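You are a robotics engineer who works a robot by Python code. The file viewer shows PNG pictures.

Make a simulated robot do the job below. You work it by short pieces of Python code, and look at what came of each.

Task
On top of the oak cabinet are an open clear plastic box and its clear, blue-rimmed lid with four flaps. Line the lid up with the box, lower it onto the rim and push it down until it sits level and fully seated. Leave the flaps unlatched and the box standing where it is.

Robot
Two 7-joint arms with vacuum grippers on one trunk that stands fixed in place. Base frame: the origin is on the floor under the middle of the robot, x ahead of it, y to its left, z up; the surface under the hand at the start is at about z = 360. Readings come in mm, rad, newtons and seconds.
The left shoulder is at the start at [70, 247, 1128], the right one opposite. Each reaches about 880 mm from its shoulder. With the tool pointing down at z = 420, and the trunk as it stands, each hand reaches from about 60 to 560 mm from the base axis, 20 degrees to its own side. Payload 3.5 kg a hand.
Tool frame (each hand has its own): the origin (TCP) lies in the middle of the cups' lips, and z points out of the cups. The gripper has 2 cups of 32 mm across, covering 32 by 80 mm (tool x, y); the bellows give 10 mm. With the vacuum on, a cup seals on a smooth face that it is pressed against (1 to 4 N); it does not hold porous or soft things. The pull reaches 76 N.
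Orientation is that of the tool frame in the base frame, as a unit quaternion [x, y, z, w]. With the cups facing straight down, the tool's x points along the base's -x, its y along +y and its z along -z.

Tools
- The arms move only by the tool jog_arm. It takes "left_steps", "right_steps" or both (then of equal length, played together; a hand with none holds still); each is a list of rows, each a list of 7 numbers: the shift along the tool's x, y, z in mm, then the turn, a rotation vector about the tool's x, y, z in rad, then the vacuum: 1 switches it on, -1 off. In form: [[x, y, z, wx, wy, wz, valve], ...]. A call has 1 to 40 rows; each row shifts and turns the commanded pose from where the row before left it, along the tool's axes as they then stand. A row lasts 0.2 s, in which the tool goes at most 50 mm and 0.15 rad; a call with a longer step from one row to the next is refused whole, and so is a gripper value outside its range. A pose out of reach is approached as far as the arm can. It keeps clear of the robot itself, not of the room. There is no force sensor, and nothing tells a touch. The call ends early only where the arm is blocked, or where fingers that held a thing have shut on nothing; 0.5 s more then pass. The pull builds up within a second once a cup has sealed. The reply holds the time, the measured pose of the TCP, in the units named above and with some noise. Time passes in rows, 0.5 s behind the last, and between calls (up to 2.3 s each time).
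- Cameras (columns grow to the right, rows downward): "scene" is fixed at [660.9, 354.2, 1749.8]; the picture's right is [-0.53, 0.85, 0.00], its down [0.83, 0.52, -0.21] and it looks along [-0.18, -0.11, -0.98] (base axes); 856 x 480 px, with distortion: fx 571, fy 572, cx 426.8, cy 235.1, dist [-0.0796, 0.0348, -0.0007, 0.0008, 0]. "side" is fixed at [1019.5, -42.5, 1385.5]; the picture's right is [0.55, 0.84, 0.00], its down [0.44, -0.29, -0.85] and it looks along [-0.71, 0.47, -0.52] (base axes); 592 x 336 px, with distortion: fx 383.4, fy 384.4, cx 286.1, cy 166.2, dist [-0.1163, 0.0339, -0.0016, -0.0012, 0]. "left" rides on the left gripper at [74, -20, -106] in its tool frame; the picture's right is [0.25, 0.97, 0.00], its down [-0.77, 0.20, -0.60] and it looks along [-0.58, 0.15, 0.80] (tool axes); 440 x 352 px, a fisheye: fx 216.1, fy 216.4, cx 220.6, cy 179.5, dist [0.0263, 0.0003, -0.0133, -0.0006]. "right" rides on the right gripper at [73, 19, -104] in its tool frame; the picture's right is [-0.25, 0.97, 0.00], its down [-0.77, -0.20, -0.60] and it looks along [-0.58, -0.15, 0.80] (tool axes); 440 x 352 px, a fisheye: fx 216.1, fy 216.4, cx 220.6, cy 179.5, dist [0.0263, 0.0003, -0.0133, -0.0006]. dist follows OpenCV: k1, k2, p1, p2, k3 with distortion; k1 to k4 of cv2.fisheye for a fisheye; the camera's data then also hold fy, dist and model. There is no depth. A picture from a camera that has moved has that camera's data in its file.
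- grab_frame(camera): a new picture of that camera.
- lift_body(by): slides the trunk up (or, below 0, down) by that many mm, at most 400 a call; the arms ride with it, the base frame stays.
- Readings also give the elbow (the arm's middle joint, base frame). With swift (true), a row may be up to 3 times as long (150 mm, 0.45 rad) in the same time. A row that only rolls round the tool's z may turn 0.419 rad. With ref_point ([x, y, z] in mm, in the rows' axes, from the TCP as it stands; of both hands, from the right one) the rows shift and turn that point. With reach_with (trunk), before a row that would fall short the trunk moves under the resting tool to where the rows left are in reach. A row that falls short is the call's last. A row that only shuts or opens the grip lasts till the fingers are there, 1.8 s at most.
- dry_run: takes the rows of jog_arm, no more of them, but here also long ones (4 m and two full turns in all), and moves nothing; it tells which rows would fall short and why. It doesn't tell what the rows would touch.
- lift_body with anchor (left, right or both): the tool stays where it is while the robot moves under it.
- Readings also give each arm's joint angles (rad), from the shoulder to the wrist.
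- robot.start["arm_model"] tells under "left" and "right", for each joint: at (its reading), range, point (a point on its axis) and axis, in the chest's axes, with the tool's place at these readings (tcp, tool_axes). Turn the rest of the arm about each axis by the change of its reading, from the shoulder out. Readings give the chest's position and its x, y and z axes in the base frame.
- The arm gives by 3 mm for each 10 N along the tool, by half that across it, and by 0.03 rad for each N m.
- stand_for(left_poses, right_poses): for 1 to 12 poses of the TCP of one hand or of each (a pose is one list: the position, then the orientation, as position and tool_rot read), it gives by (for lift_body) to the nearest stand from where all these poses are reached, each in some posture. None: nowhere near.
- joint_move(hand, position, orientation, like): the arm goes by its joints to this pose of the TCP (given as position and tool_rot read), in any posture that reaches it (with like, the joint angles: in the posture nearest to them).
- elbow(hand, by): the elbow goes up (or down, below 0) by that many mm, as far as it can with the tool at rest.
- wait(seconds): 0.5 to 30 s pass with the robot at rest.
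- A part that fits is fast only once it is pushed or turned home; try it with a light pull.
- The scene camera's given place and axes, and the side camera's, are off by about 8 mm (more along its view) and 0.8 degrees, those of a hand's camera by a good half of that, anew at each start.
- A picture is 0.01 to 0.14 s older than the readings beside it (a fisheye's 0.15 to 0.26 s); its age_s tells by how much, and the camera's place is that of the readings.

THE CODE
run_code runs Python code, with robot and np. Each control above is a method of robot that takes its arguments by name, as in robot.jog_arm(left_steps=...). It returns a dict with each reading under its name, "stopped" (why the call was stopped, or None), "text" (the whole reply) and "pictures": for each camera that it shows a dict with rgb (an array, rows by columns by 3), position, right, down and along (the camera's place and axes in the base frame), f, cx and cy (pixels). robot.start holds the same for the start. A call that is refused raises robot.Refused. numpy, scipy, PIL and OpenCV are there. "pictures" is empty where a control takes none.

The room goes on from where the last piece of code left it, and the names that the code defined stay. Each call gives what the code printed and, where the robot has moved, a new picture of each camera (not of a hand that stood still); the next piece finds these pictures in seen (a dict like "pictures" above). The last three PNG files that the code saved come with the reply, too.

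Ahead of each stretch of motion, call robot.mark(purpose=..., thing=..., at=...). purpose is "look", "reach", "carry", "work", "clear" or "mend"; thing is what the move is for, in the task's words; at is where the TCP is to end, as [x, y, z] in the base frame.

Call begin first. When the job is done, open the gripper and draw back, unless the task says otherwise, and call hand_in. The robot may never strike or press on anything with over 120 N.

Request:
begin()

```text
The code runs in /workdir/runs/start0.
time: 0.0
left_position: [337.3, 476.8, 1181.0]
left_tool_rot: [0.0, 1.0, 0.0, 0.0]
left_joint angles: [2.878, -0.161, -1.107, 1.967, -0.714, -1.091, -0.433]
left_elbow: [174.0, 216.6, 1468.0]
right_position: [451.0, 85.5, 1186.6]
right_tool_rot: [-0.001, 1.0, 0.0, 0.0]
right_joint angles: [2.618, -0.243, 1.066, 1.264, 1.154, -1.194, -0.077]
right_elbow: [253.9, -133.6, 1418.1]
trunk travel left (down, up): [-623.0, 217.0]
chest position: [-0.2, 0.9, 1127.2]
chest axes: [[1.0, 0.0004, -0.0001], [-0.0004, 1.0, -0.0002], [0.0001, 0.0002, 1.0]]
at 0 s; pictures: scene, right, left, side
```

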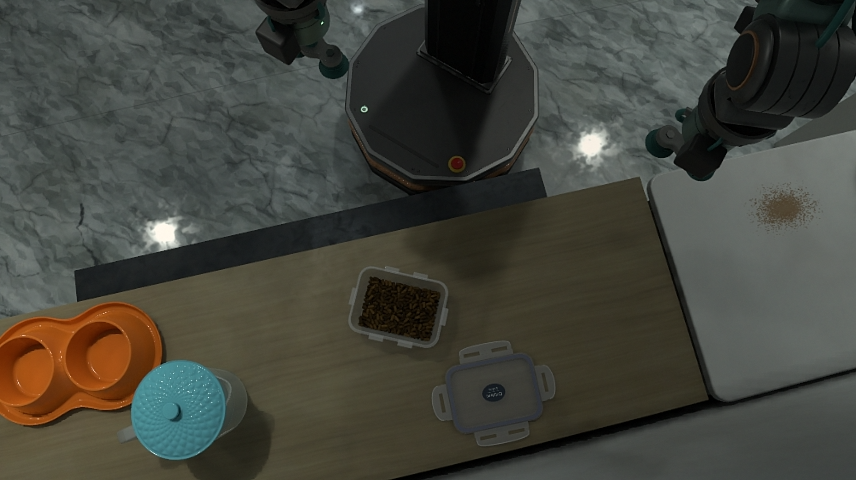

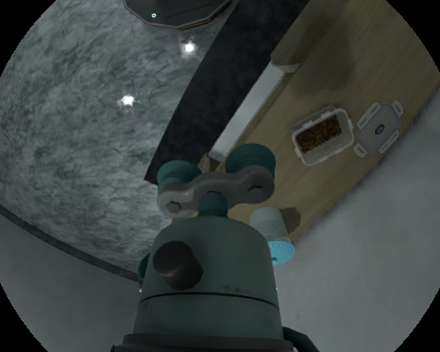

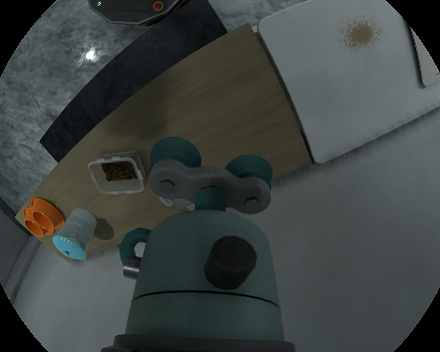

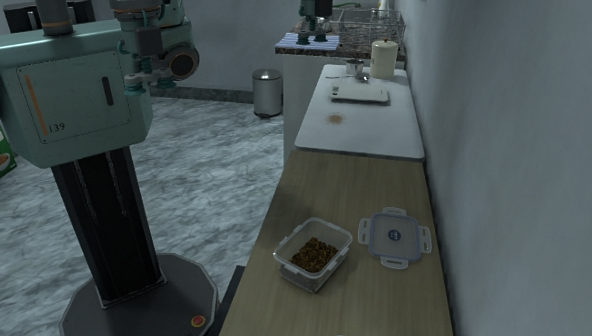

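```python
import cv2, json
from PIL import Image
print(robot.start.keys())
for k,p in robot.start['pictures'].items():
    print(k,{a:(np.round(b,4).tolist() if not isinstance(b,str) else b) for a,b in p.items() if a!='rgb'})
print(robot.start['arm_model'])
def crop(p,x0,y0,x1,y1,s,name,gain=1.0):
    im=p['rgb'] if isinstance(p,dict) else p
    im=np.clip(im[y0:y1,x0:x1].astype(float)*gain,0,255).astype(np.uint8)
    im=cv2.resize(im,None,fx=s,fy=s,interpolation=cv2.INTER_CUBIC)
    Image.fromarray(im).save(name)
P=robot.start['pictures']
crop(P['scene'],330,245,580,460,5,'a.png',1.6)
crop(P['side'],260,190,450,305,6,'b.png',1.6)
crop(P['right'],280,85,420,185,8,'c.png',1.6)
```

```text
dict_keys(['stopped', 'text', 'time', 'left_position', 'left_tool_rot', 'left_joint angles', 'left_elbow', 'right_position', 'right_tool_rot', 'right_joint angles', 'right_elbow', 'trunk travel left (down, up)', 'chest position', 'chest axes', 'pictures', 'arm_model'])
scene {'position': [660.9, 354.2, 1749.8], 'right': [-0.5313, 0.8472, 0.0], 'down': [0.8275, 0.519, -0.2142], 'along': [-0.1814, -0.1138, -0.9768], 'f': 571.0, 'cx': 426.8, 'cy': 235.1, 'fy': 572.0, 'dist': [-0.0796, 0.0348, -0.0007, 0.0008, 0.0], 'model': 'radial', 'age_s': 0.079}
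right {'position': [377.6, 103.3, 1291.8], 'right': [0.2521, 0.9677, 0.0002], 'down': [0.7706, -0.2008, 0.6049], 'along': [0.5854, -0.1522, -0.7964], 'f': 216.1, 'cx': 220.6, 'cy': 179.5, 'fy': 216.4, 'dist': [0.0263, 0.0003, -0.0133, -0.0006], 'model': 'fisheye', 'age_s': 0.209}
left {'position': [263.6, 456.7, 1287.9], 'right': [-0.2536, 0.9673, -0.0003], 'down': [0.7709, 0.2022, 0.6041], 'along': [0.5843, 0.153, -0.797], 'f': 216.1, 'cx': 220.6, 'cy': 179.5, 'fy': 216.4, 'dist': [0.0263, 0.0003, -0.0133, -0.0006], 'model': 'fisheye', 'age_s': 0.218}
side {'position': [1019.5, -42.5, 1385.5], 'right': [0.5491, 0.8358, 0.0], 'down': [0.4375, -0.2874, -0.852], 'along': [-0.7121, 0.4678, -0.5235], 'f': 383.4, 'cx': 286.1, 'cy': 166.2, 'fy': 384.4, 'dist': [-0.1163, 0.0339, -0.0016, -0.0012, 0.0], 'model': 'radial', 'age_s': 0.109}
{'left': {'at': [2.8777, -0.16057, -1.10584, 1.96768, -0.71384, -1.09083, -0.43232], 'range': [[-1.15192, 2.96706], [-0.40143, 2.56563], [-2.56563, 2.56563], [0.03491, 2.51327], [-1.46608, 1.46608], [-2.00713, 2.00713], [-3.00197, 3.00197]], 'point': [[69.9, 174.0, 0.1], [69.9, 246.5, 0.1], [97.5, 229.4, 102.3], [176.4, 216.8, 341.2], [275.0, 447.0, 279.5], [337.6, 475.9, 243.6], [337.6, 475.9, 188.6]], 'axis': [[0.0, -1.0, -0.0002], [-0.9654, 0.0, 0.2607], [-0.2573, 0.16, -0.953], [-0.8442, 0.4426, 0.3023], [0.4191, 0.1935, 0.8871], [0.4193, -0.9078, -0.0001], [-0.0001, -0.0001, 1.0]], 'slides': [False, False, False, False, False, False, False], 'tcp': [337.6, 475.9, 53.6], 'tool_axes': [[-1.0, -0.0004, -0.0001], [-0.0004, 1.0, 0.0001], [0.0001, 0.0001, -1.0]]}, 'right': {'at': [2.61869, -0.24243, 1.06675, 1.26362, 1.15366, -1.19363, -0.07697], 'range': [[-1.15192, 2.96706], [-0.40143, 2.56563], [-2.56563, 2.56563], [0.03491, 2.51327], [-1.46608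, 1.46608], [-2.00713, 2.00713], [-3.00197, 3.00197]], 'point': [[69.9, -174.4, 0.1], [69.9, -246.9, 0.0], [121.8, -221.2, 90.2], [252.8, -134.8, 287.4], [378.2, 90.4, 278.2], [450.2, 84.9, 249.5], [450.2, 84.9, 194.5]], 'axis': [[0.0, -1.0, -0.0002], [0.8665, 0.0001, -0.4993], [0.4847, 0.2399, 0.8412], [-0.8166, 0.4687, 0.3368], [-0.3672, 0.0284, -0.9297], [-0.0763, -0.9971, -0.0004], [0.0001, 0.0004, -1.0]], 'slides': [False, False, False, False, False, False, False], 'tcp': [450.3, 85.0, 59.5], 'tool_axes': [[-1.0, -0.0006, -0.0001], [-0.0006, 1.0, 0.0004], [0.0001, 0.0004, -1.0]]}}
at 0 s; pictures: a.png, b.png, c.png
```

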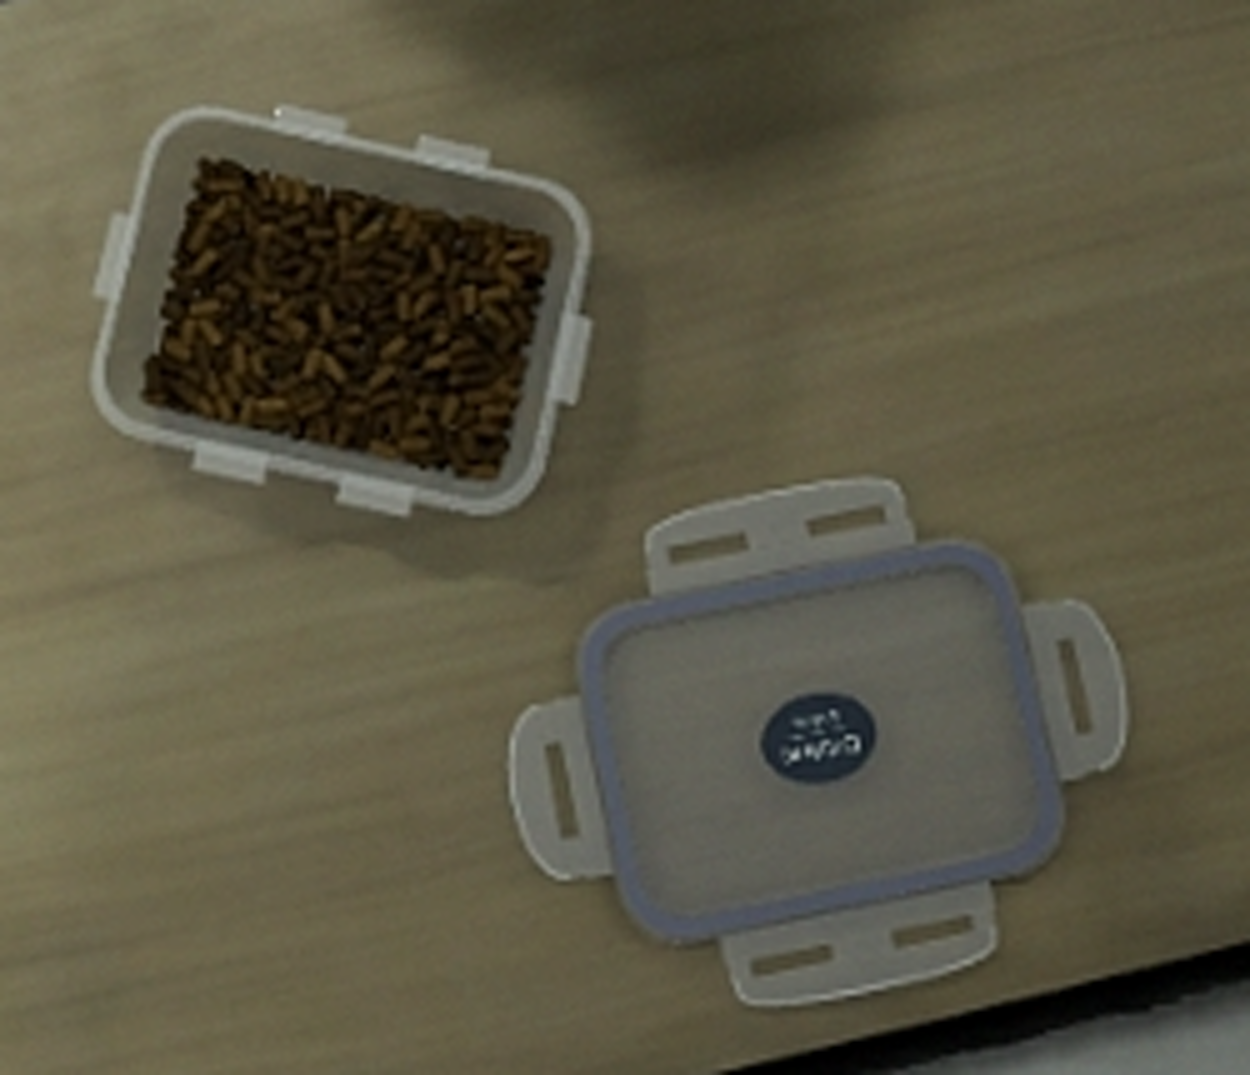

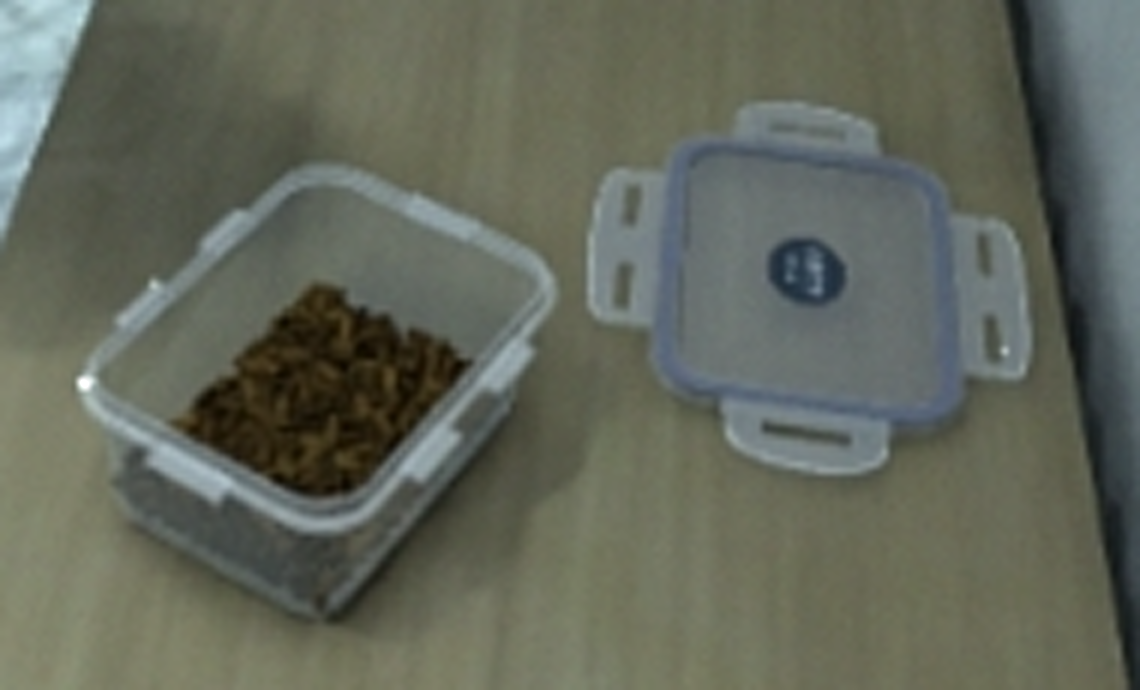

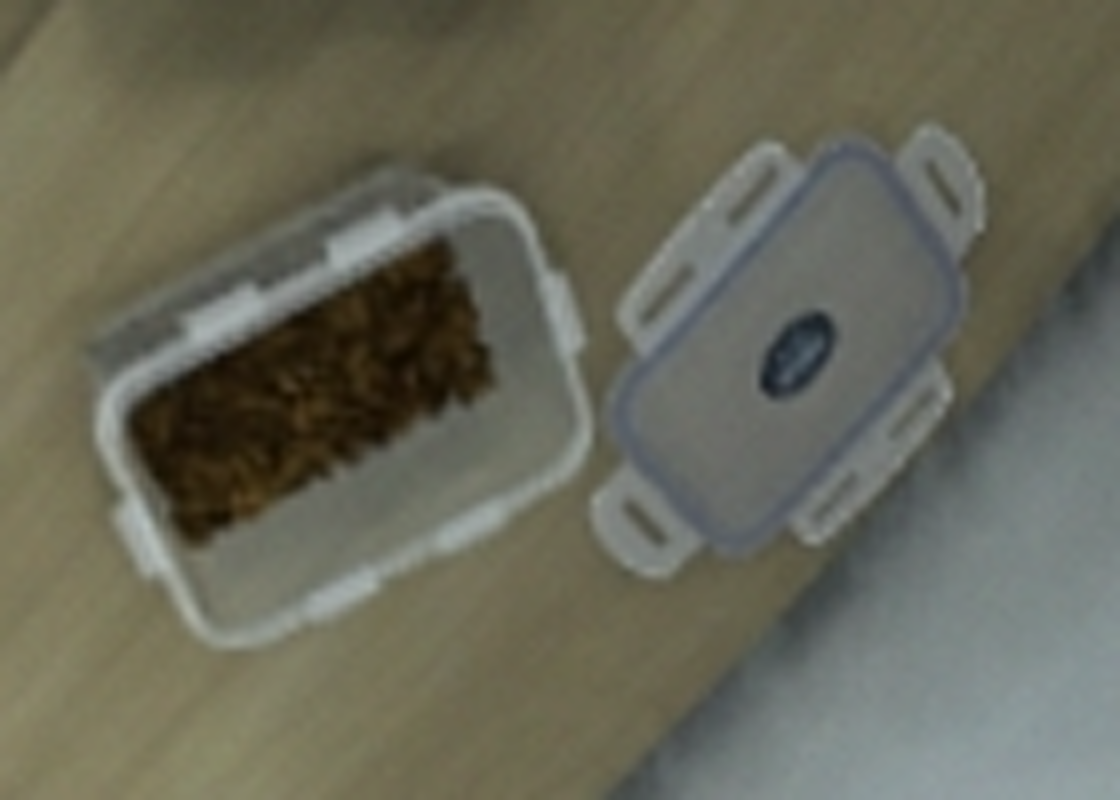

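```python
from scipy.spatial.transform import Rotation as Rot
from scipy.optimize import least_squares
def avg(cam,n=8):
    ps=[]
    for i in range(n):
        r=robot.grab_frame(camera=cam); ps.append(r['pictures'][cam])
    p=dict(ps[0]); p['rgb']=np.mean([q['rgb'].astype(float) for q in ps],0)
    for k in ['position','right','down','along']:
        p[k]=np.mean([q[k] for q in ps],0)
    return p,r
def Rc(p):
    R=np.array([p['right'],p['down'],p['along']],float).T
    u,s,vt=np.linalg.svd(R); return u@vt
def projc(p,Xc):
    x=Xc[:,0]/Xc[:,2]; y=Xc[:,1]/Xc[:,2]; d=p['dist']
    if p['model']=='fisheye':
        rr=np.hypot(Xc[:,0],Xc[:,1]); th=np.arctan2(rr,Xc[:,2])
        td=th*(1+d[0]*th**2+d[1]*th**4+d[2]*th**6+d[3]*th**8)
        xd=Xc[:,0]*td/rr; yd=Xc[:,1]*td/rr
    else:
        r2=x*x+y*y; k=1+d[0]*r2+d[1]*r2**2+d[4]*r2**3
        xd=x*k+2*d[2]*x*y+d[3]*(r2+2*x*x); yd=y*k+d[2]*(r2+2*y*y)+2*d[3]*x*y
    return np.c_[p['f']*xd+p['cx'],p['fy']*yd+p['cy']]
def proj(p,X):
    X=np.atleast_2d(X).astype(float)
    return projc(p,(X-np.array(p['position']))@Rc(p))
def ray(p,uv):
    uv=np.atleast_2d(uv).astype(float)
    K=np.array([[p['f'],0,p['cx']],[0,p['fy'],p['cy']],[0,0,1]])
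    if p['model']=='fisheye': n=cv2.fisheye.undistortPoints(uv[:,None],K,np.array(p['dist'],float))[:,0]
    else: n=cv2.undistortPoints(uv[:,None],K,np.array(p['dist'],float))[:,0]
    d=np.c_[n,np.ones(len(n))]@Rc(p).T
    return d/np.linalg.norm(d,axis=1)[:,None]
def onz(p,uv,z):
    d=ray(p,uv); o=np.array(p['position']); return o+d*((z-o[2])/d[:,2])[:,None]
def tri(obs):
    A=np.zeros((3,3));b=np.zeros(3)
    for p,uv in obs:
        d=ray(p,uv)[0];M=np.eye(3)-np.outer(d,d);A+=M;b+=M@np.array(p['position'])
    X=np.linalg.solve(A,b)
    return X,[np.round(proj(p,X)[0]-uv,1) for p,uv in obs]
A0={}
for c in ['scene','side','right','left']:
    A0[c],r=avg(c,8)
print(r['text'])
def cp(x,y,x0,y0,s): return np.array([x0+(x+.5)/s-.5,y0+(y+.5)/s-.5])
sc=lambda x,y:(A0['scene'],cp(x,y,330,245,5)); sd=lambda x,y:(A0['side'],cp(x,y,260,190,6)); rt=lambda x,y:(A0['right'],cp(x,y,280,85,8))
for n,o in dict(label=[sc(818,738),sd(807,271),rt(797,356)],slotL=[sc(562,790),sd(806,434),rt(645,523)],slotR=[sc(1075,686),sd(808,130),rt(943,188)],
   tabL=[sc(112,255),sd(185,475),rt(135,540)],tabR=[sc(573,360),sd(448,217),rt(566,315)],tab1=[sc(310,120),sd(140,305),rt(222,310)],tab2=[sc(453,152),sd(226,232),rt(362,235)],
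   tab3=[sc(230,465),sd(432,455),rt(345,598)],tab4=[sc(375,498),sd(510,368),rt(472,528)]).items():
    X,e=tri(o); print(n,X.round(1),e, tri(o[:2])[0].round(1))
crop(A0['scene'],330,245,580,460,5,'a.png',1.6)
crop(A0['side'],0,0,592,336,2,'b.png',1.4)
crop(A0['left'],70,130,210,230,8,'c.png',1.6)
```

```text
taken
label [647.9 465.  852.7] [array([-0.4, -0.4]), array([-1.5,  2. ]), array([2. , 0.4])] [649.  465.7 858.8]
slotL [701.9 407.4 852.8] [array([ 0.2, -0.5]), array([-1.8,  2.1]), array([1.9, 0.7])] [703.2 407.9 859.5]
slotR [593.6 523.8 853. ] [array([-0.8, -0.3]), array([-1.1,  1.8]), array([2. , 0.2])] [594.2 524.5 858.3]
tabL [639.5 210.5 898. ] [array([ 1.1, -0.1]), array([-2.7,  1.7]), array([1.9, 0.9])] [642.1 211.9 904.2]
tabR [594.2 342.9 898.2] [array([0. , 0.5]), array([-2.4,  1.7]), array([2.3, 0.5])] [595.8 344.2 903.6]
tab1 [574.4 238.3 899.3] [array([0.5, 0. ]), array([-2.1,  1.3]), array([1.9, 0.6])] [576.5 239.6 904. ]
tab2 [560.4 279.5 898.6] [array([0. , 0.3]), array([-2.3,  1.4]), array([2.3, 0.4])] [562.  281.1 903.1]
tab3 [673.  273.7 898.1] [array([ 0.6, -0.2]), array([-2.3,  1.8]), array([1.8, 0.7])] [674.8 274.8 904. ]
tab4 [658.4 315.1 897.7] [array([ 0.6, -0.1]), array([-2.3,  2. ]), array([2. , 0.8])] [660.3 315.9 904. ]
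at 0 s; pictures: a.png, b.png, c.png
```

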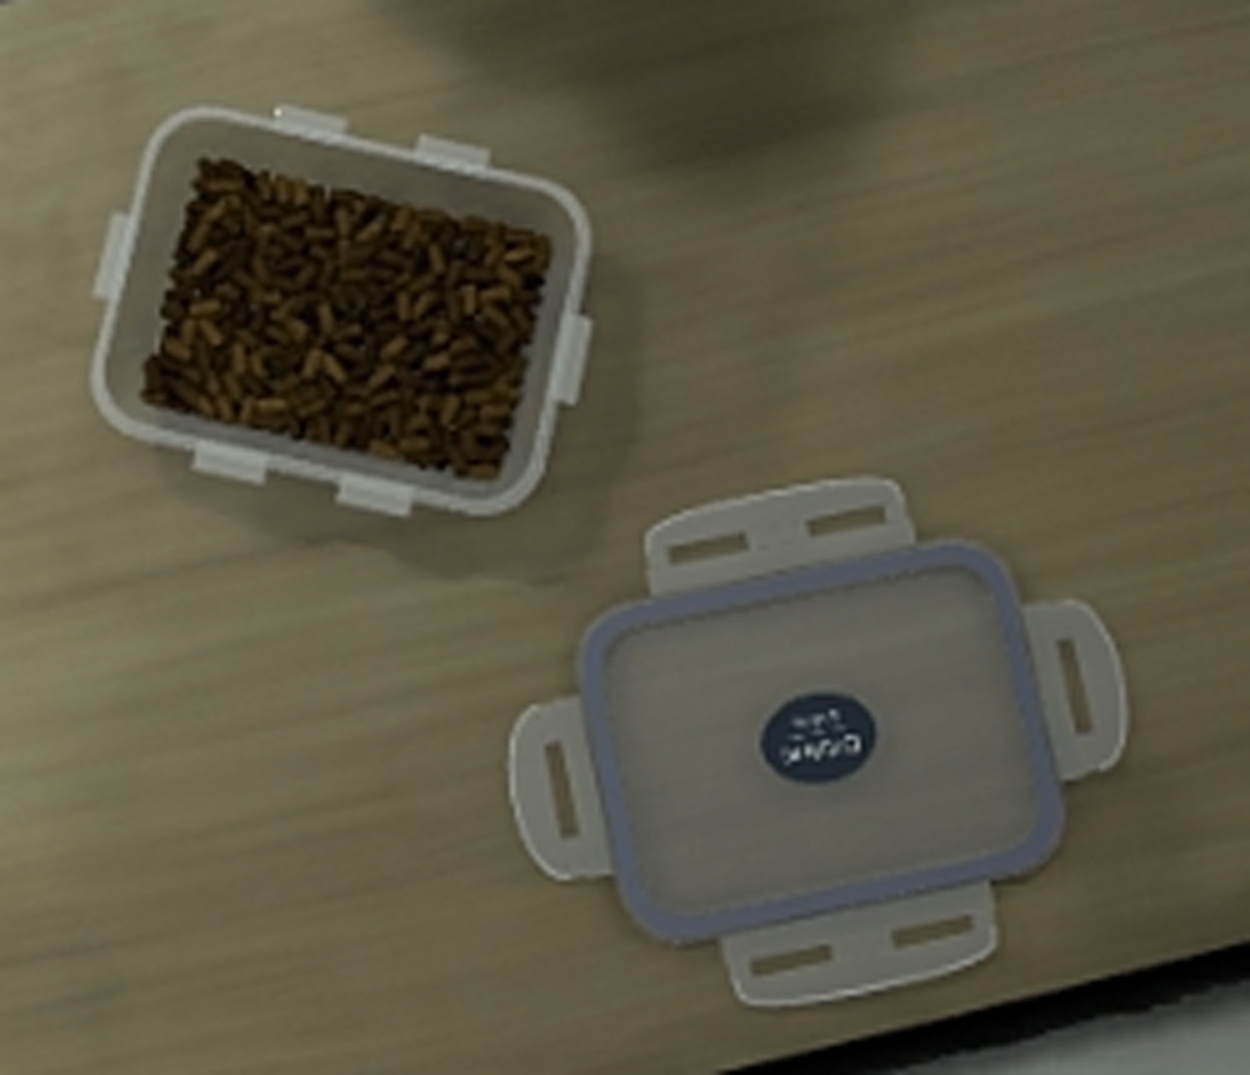

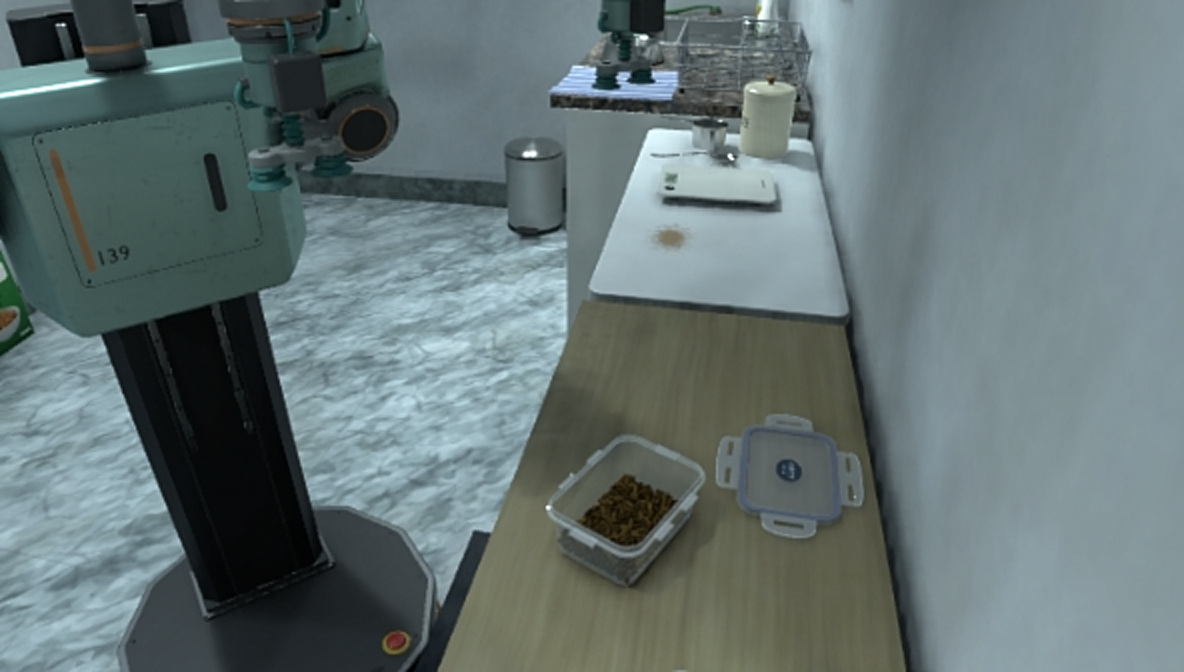

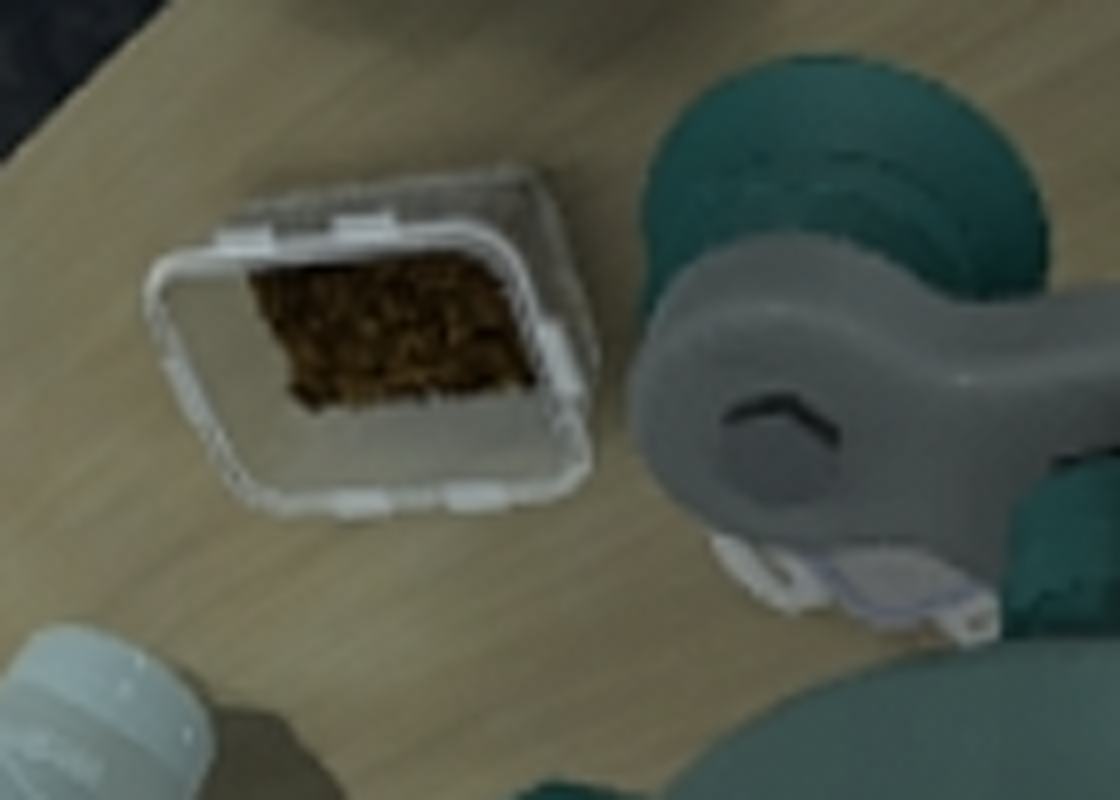

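```python
e=onz(A0['scene'],[[400,478],[708,401],[460,474],[708,407]],845); print(e.round(0))
d=e[1]-e[0]; d/=np.linalg.norm(d); n=np.array([d[1],-d[0],0]); print(d,n,(e[0]-[648,465,845])@n,(e[2]-[648,465,845])@n)
def Ryaw(deg): return Rot.from_euler('z',deg,degrees=True)*Rot.from_quat([0,1,0,0])
def rows_from(poses,p0,R0,valve):
    rows=[]; p=np.array(p0,float); R=R0
    for i,(q,Rq) in enumerate(poses):
        v=valve[i] if hasattr(valve,'__len__') else valve
        rows.append([*map(float,R.inv().apply(np.array(q)-p)),*map(float,(R.inv()*Rq).as_rotvec()),v]); p=np.array(q,float); R=Rq
    return rows
p0=np.array(robot.start['left_position']); R0=Rot.from_quat(robot.start['left_tool_rot'])
W=[([590,465,1010],Ryaw(35)),([648,465,900],Ryaw(43)),([648,465,848],Ryaw(43)),([648,465,940],Ryaw(43)),([617,277,940],Ryaw(19)),([617,277,885],Ryaw(19)),([600,277,1050],Ryaw(19))]
r=robot.dry_run(left_steps=rows_from(W,p0,R0,-1)); print(r)
print(robot.stand_for(left_poses=[[*w[0],*w[1].as_quat().tolist()] for w in W]))
crop(A0['scene'],620,0,856,200,5,'a.png',1.8)
crop(A0['left'],130,115,290,235,8,'b.png',1.8)
crop(A0['side'],100,0,360,110,5,'c.png',1.6)
```

```text
[[831. 413. 845.]
 [484. 760. 845.]
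 [778. 486. 845.]
 [492. 764. 845.]]
[-0.70618475  0.70802761  0.        ] [0.70802761 0.70618475 0.        ] 92.5749786748729 106.9640972840369
{'stopped': None, 'text': 'every row is in reach', 'every row is in reach': '', 'pictures': {}}
{'stopped': None, 'text': 'by: 0.0', 'by': 0.0, 'pictures': {}}
at 0 s; pictures: scene, side, a.png, b.png, c.png
```

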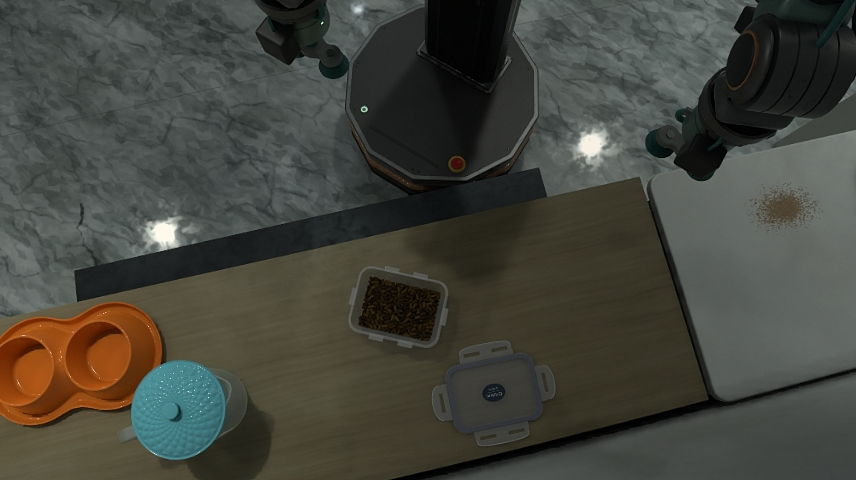

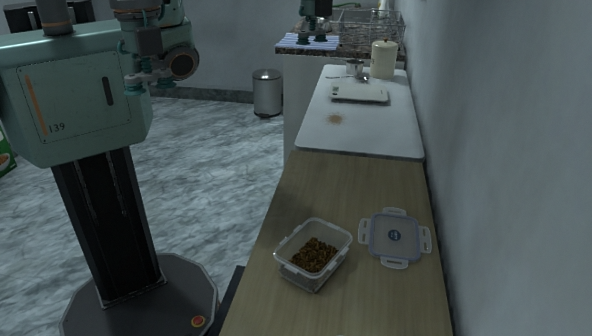

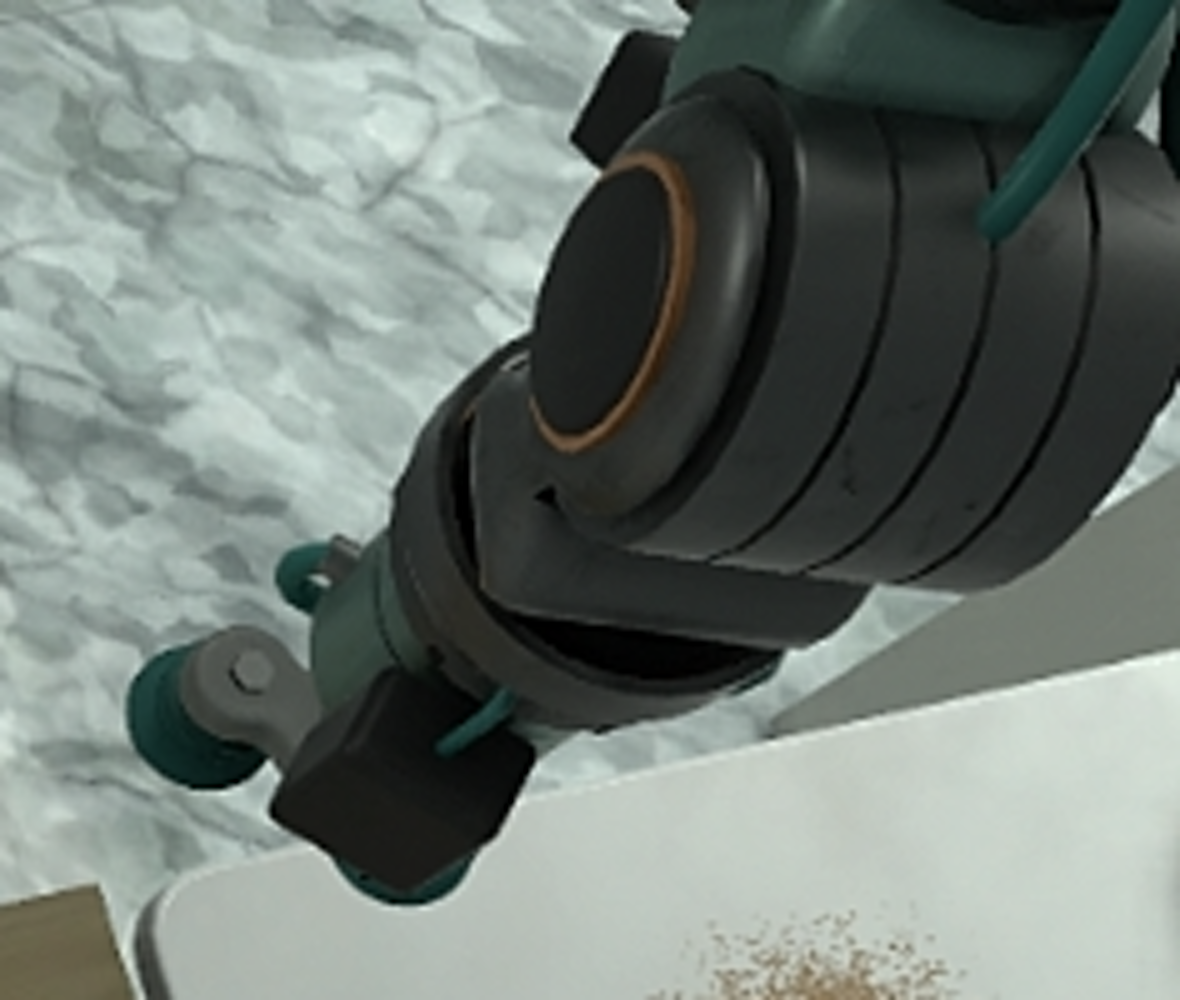

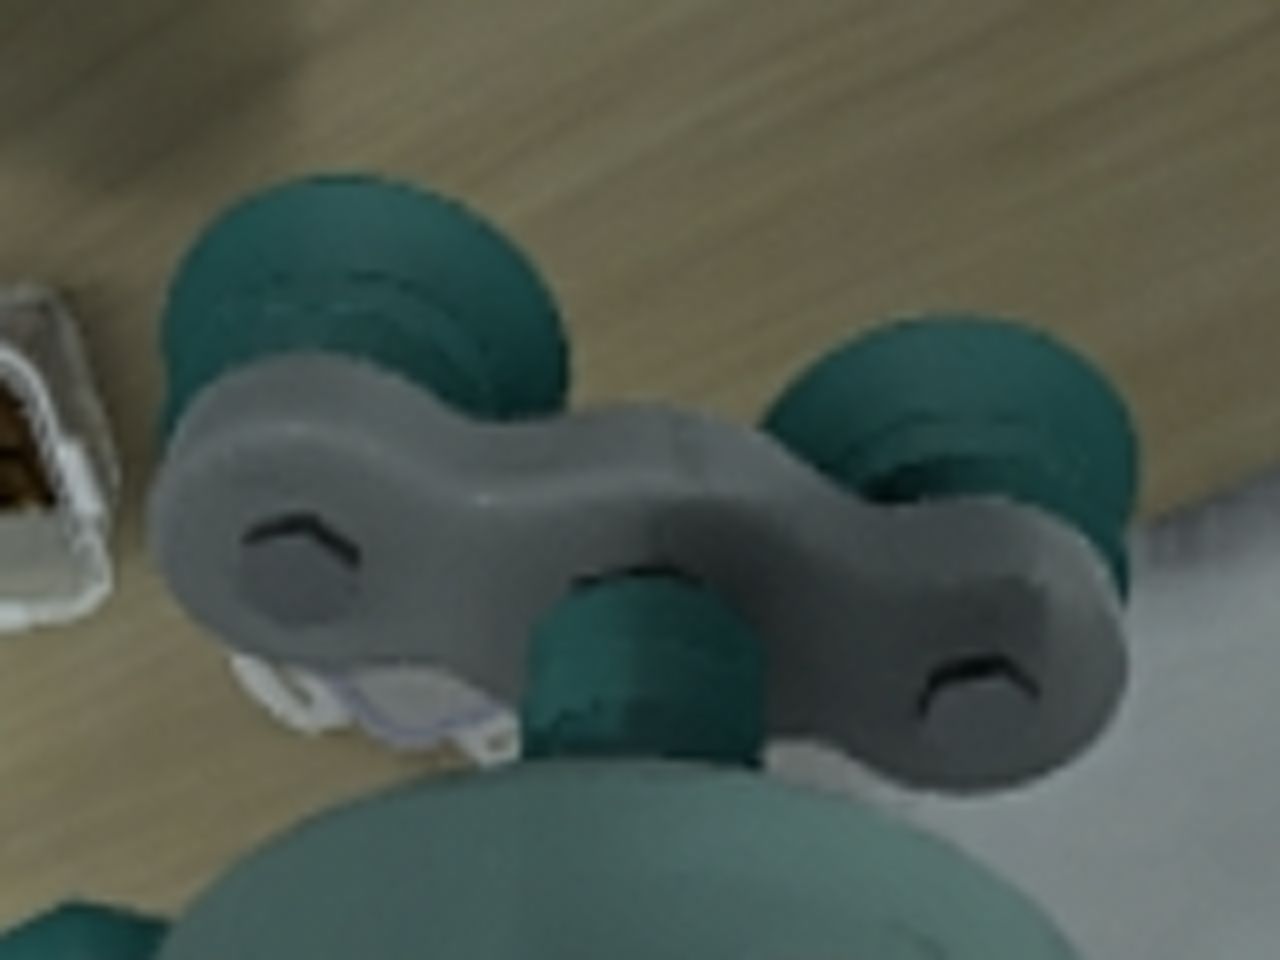

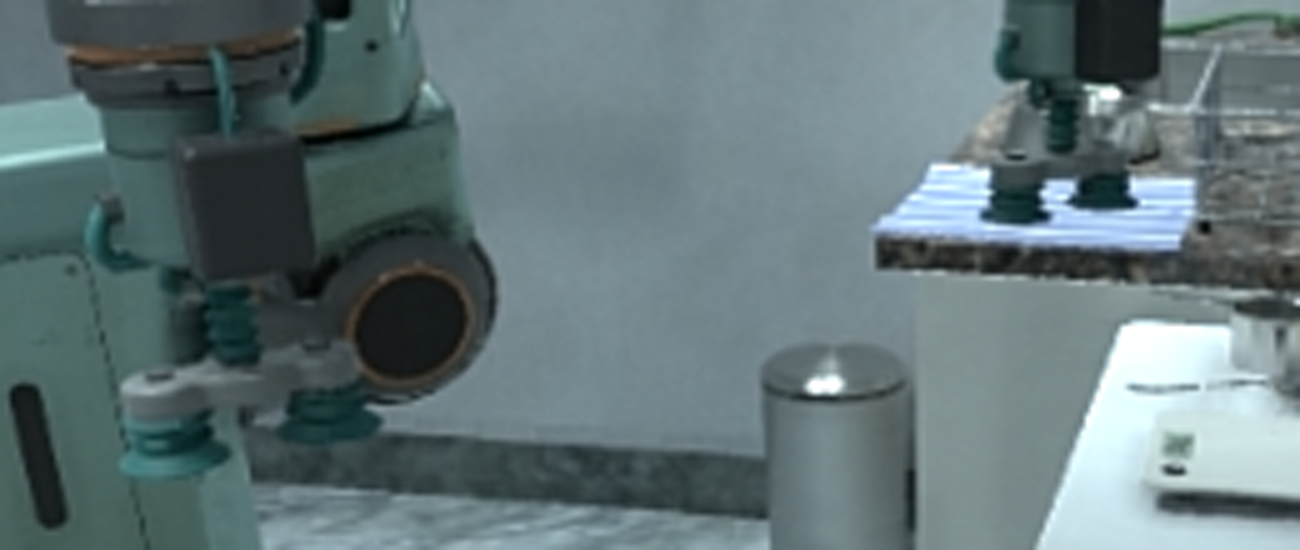

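```python
from scipy.spatial.transform import Slerp
cmd={'p':p0.copy(),'R':R0}
def bez(ctrl,n=400):
    c=np.array(ctrl,float); t=np.linspace(0,1,n)[:,None,None]; q=np.repeat(c[None],n,0)
    while q.shape[1]>1: q=q[:,:-1]*(1-t)+q[:,1:]*t
    return q[:,0]
def path(ctrl,R1,n,rot_span=(0,1)):
    c=bez([cmd['p'],*ctrl]); s=np.r_[0,np.cumsum(np.linalg.norm(np.diff(c,axis=0),axis=1))]
    sl=Slerp([0,1],Rot.concatenate([cmd['R'],R1])); out=[]
    for i in range(1,n+1):
        t=i/n; u=t*t*(3-2*t)
        out.append((np.array([np.interp(u*s[-1],s,c[:,k]) for k in range(3)]),sl(np.clip((u-rot_span[0])/(rot_span[1]-rot_span[0]),0,1))))
    return out
log=[]
def go(poses,valve):
    rows=rows_from(poses,cmd['p'],cmd['R'],valve)
    r=robot.jog_arm(left_steps=rows)
    cmd['p']=np.array(poses[-1][0],float); cmd['R']=poses[-1][1]
    log.append((dict(cmd),{k:v for k,v in r.items() if k!='pictures'}))
    print(r['text']); print('cmd',cmd['p'].round(2),cmd['R'].as_quat().round(4),'stopped',r['stopped'])
    return r
robot.mark(purpose='reach',thing='lid',at=[645,465,975])
r=go(path([[600,466,1130],[645,465,975]],Ryaw(43),14),-1)
A1={}
for c in ['scene','side','right','left']: A1[c],_=avg(c,8)
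crop(A1['left'],0,0,440,352,3,'a.png',1.6)
print({a:np.round(A1['left'][a],4).tolist() for a in ['position','right','down','along']})
```

```text
time: 3.3
left_position: [645.1, 465.5, 974.5]
left_tool_rot: [-0.367, 0.93, 0.0, 0.001]
left_joint angles: [2.185, 0.25, -0.363, 1.115, -0.311, -1.033, 0.611]
left_elbow: [366.7, 343.2, 1302.5]
right_position: [451.1, 85.6, 1186.5]
right_tool_rot: [-0.001, 1.0, 0.0, 0.0]
right_joint angles: [2.618, -0.244, 1.066, 1.262, 1.154, -1.194, -0.077]
right_elbow: [253.9, -133.6, 1418.1]
left joints allow a turn about the tool's z of: [4.538, -3.665]
trunk travel left (down, up): [-623.0, 217.0]
chest position: [-0.2, 0.7, 1127.3]
chest axes: [[1.0, 0.0, -0.0001], [0.0, 1.0, 0.0], [0.0001, 0.0, 1.0]]
cmd [645. 465. 975.] [-0.3665  0.9304  0.      0.    ] stopped None
{'position': [604.7, 399.3, 1081.0], 'right': [-0.8453, 0.5343, 0.0011], 'down': [0.4262, 0.6731, 0.6043], 'along': [0.3221, 0.5113, -0.7968]}
at 3 s; pictures: scene, left, side, a.png
```

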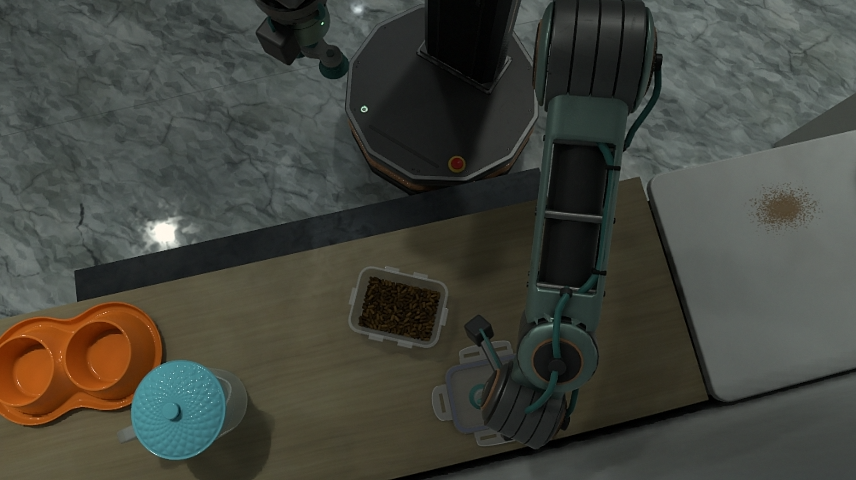

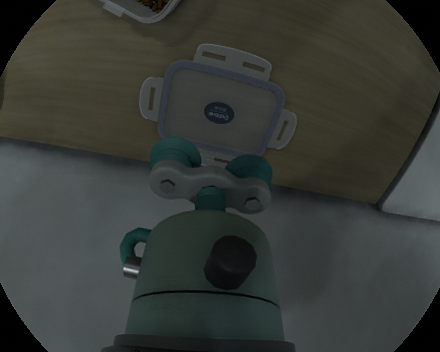

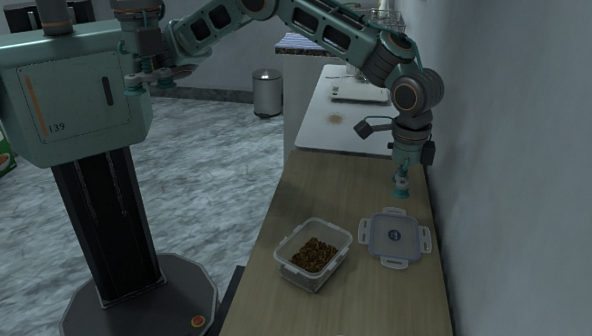

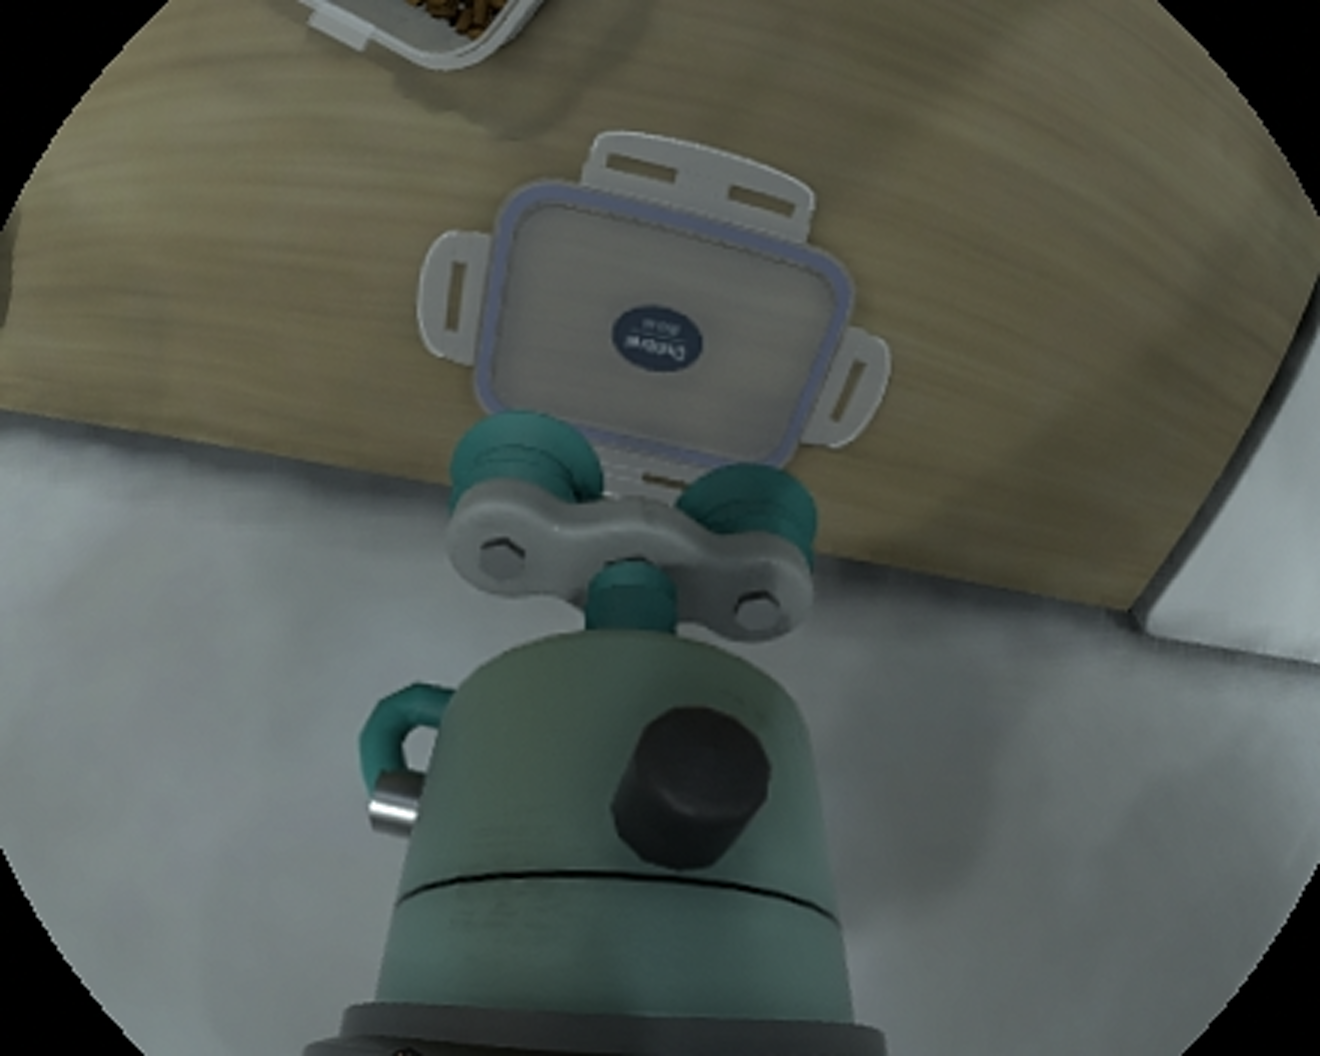

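```python
from scipy.ndimage import map_coordinates, gaussian_filter
def frame(c,yaw):
    R=Rot.from_euler('z',yaw,degrees=True); return lambda L: R.apply(np.atleast_2d(L))+np.array(c)
def rect(p,c,yaw,hx=95,hy=110,s=5,gain=1.7):
    ys=np.arange(-hy*s,hy*s+1)/s; xs=np.arange(-hx*s,hx*s+1)/s
    X,Y=np.meshgrid(xs,ys,indexing='ij'); L=np.c_[X.ravel(),Y.ravel(),0*X.ravel()]
    uv=proj(p,frame(c,yaw)(L)).reshape(*X.shape,2).astype(np.float32)
    im=cv2.remap(p['rgb'].astype(np.float32),uv[...,0],uv[...,1],cv2.INTER_CUBIC)
    return np.clip(im*gain,0,255).astype(np.uint8)
def grid(im,hx=95,hy=110,s=5,step=10):
    im=im.copy()
    for x in range(-(hx//step)*step,hx+1,step):
        for y in range(-(hy//step)*step,hy+1,step):
            cv2.circle(im,((y+hy)*s,(x+hx)*s),3 if x==0 or y==0 else 1,(255,0,0),-1)
    return im
Image.fromarray(grid(rect(A1['left'],[648,465,853],43))).save('a.png')
Image.fromarray(grid(rect(A0['scene'],[648,465,853],43))).save('b.png')
def cups(pos,R,n=60):
    t=np.linspace(0,2*np.pi,n,endpoint=False)
    return [R.apply(np.c_[16*np.cos(t),16*np.sin(t)+y,0*t])+pos for y in(-24,24)]
def over(p,curves,x0,y0,x1,y1,s,gain=1.6,cols=[(255,0,0),(255,255,0),(0,255,0),(0,255,255)]):
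    im=np.clip(p['rgb'][y0:y1,x0:x1]*gain,0,255).astype(np.uint8); im=cv2.resize(im,None,fx=s,fy=s,interpolation=cv2.INTER_CUBIC)
    for i,c in enumerate(curves):
        for u in proj(p,c): cv2.circle(im,(int(round((u[0]-x0+.5)*s-.5)),int(round((u[1]-y0+.5)*s-.5))),1,cols[i%len(cols)],-1)
    return im
T1=(np.array([645.1,465.5,974.5]),Ryaw(43))
i1=over(A1['left'],cups(*T1),140,125,290,205,8)
i2=over(A1['side'],cups(*T1),380,165,430,215,12)
i3=over(A1['scene'],cups(*T1),455,370,505,420,12)
Image.fromarray(np.vstack([i1,np.hstack([i2,i3])])).save('c.png')
```

```text
at 3 s; pictures: a.png, b.png, c.png
```

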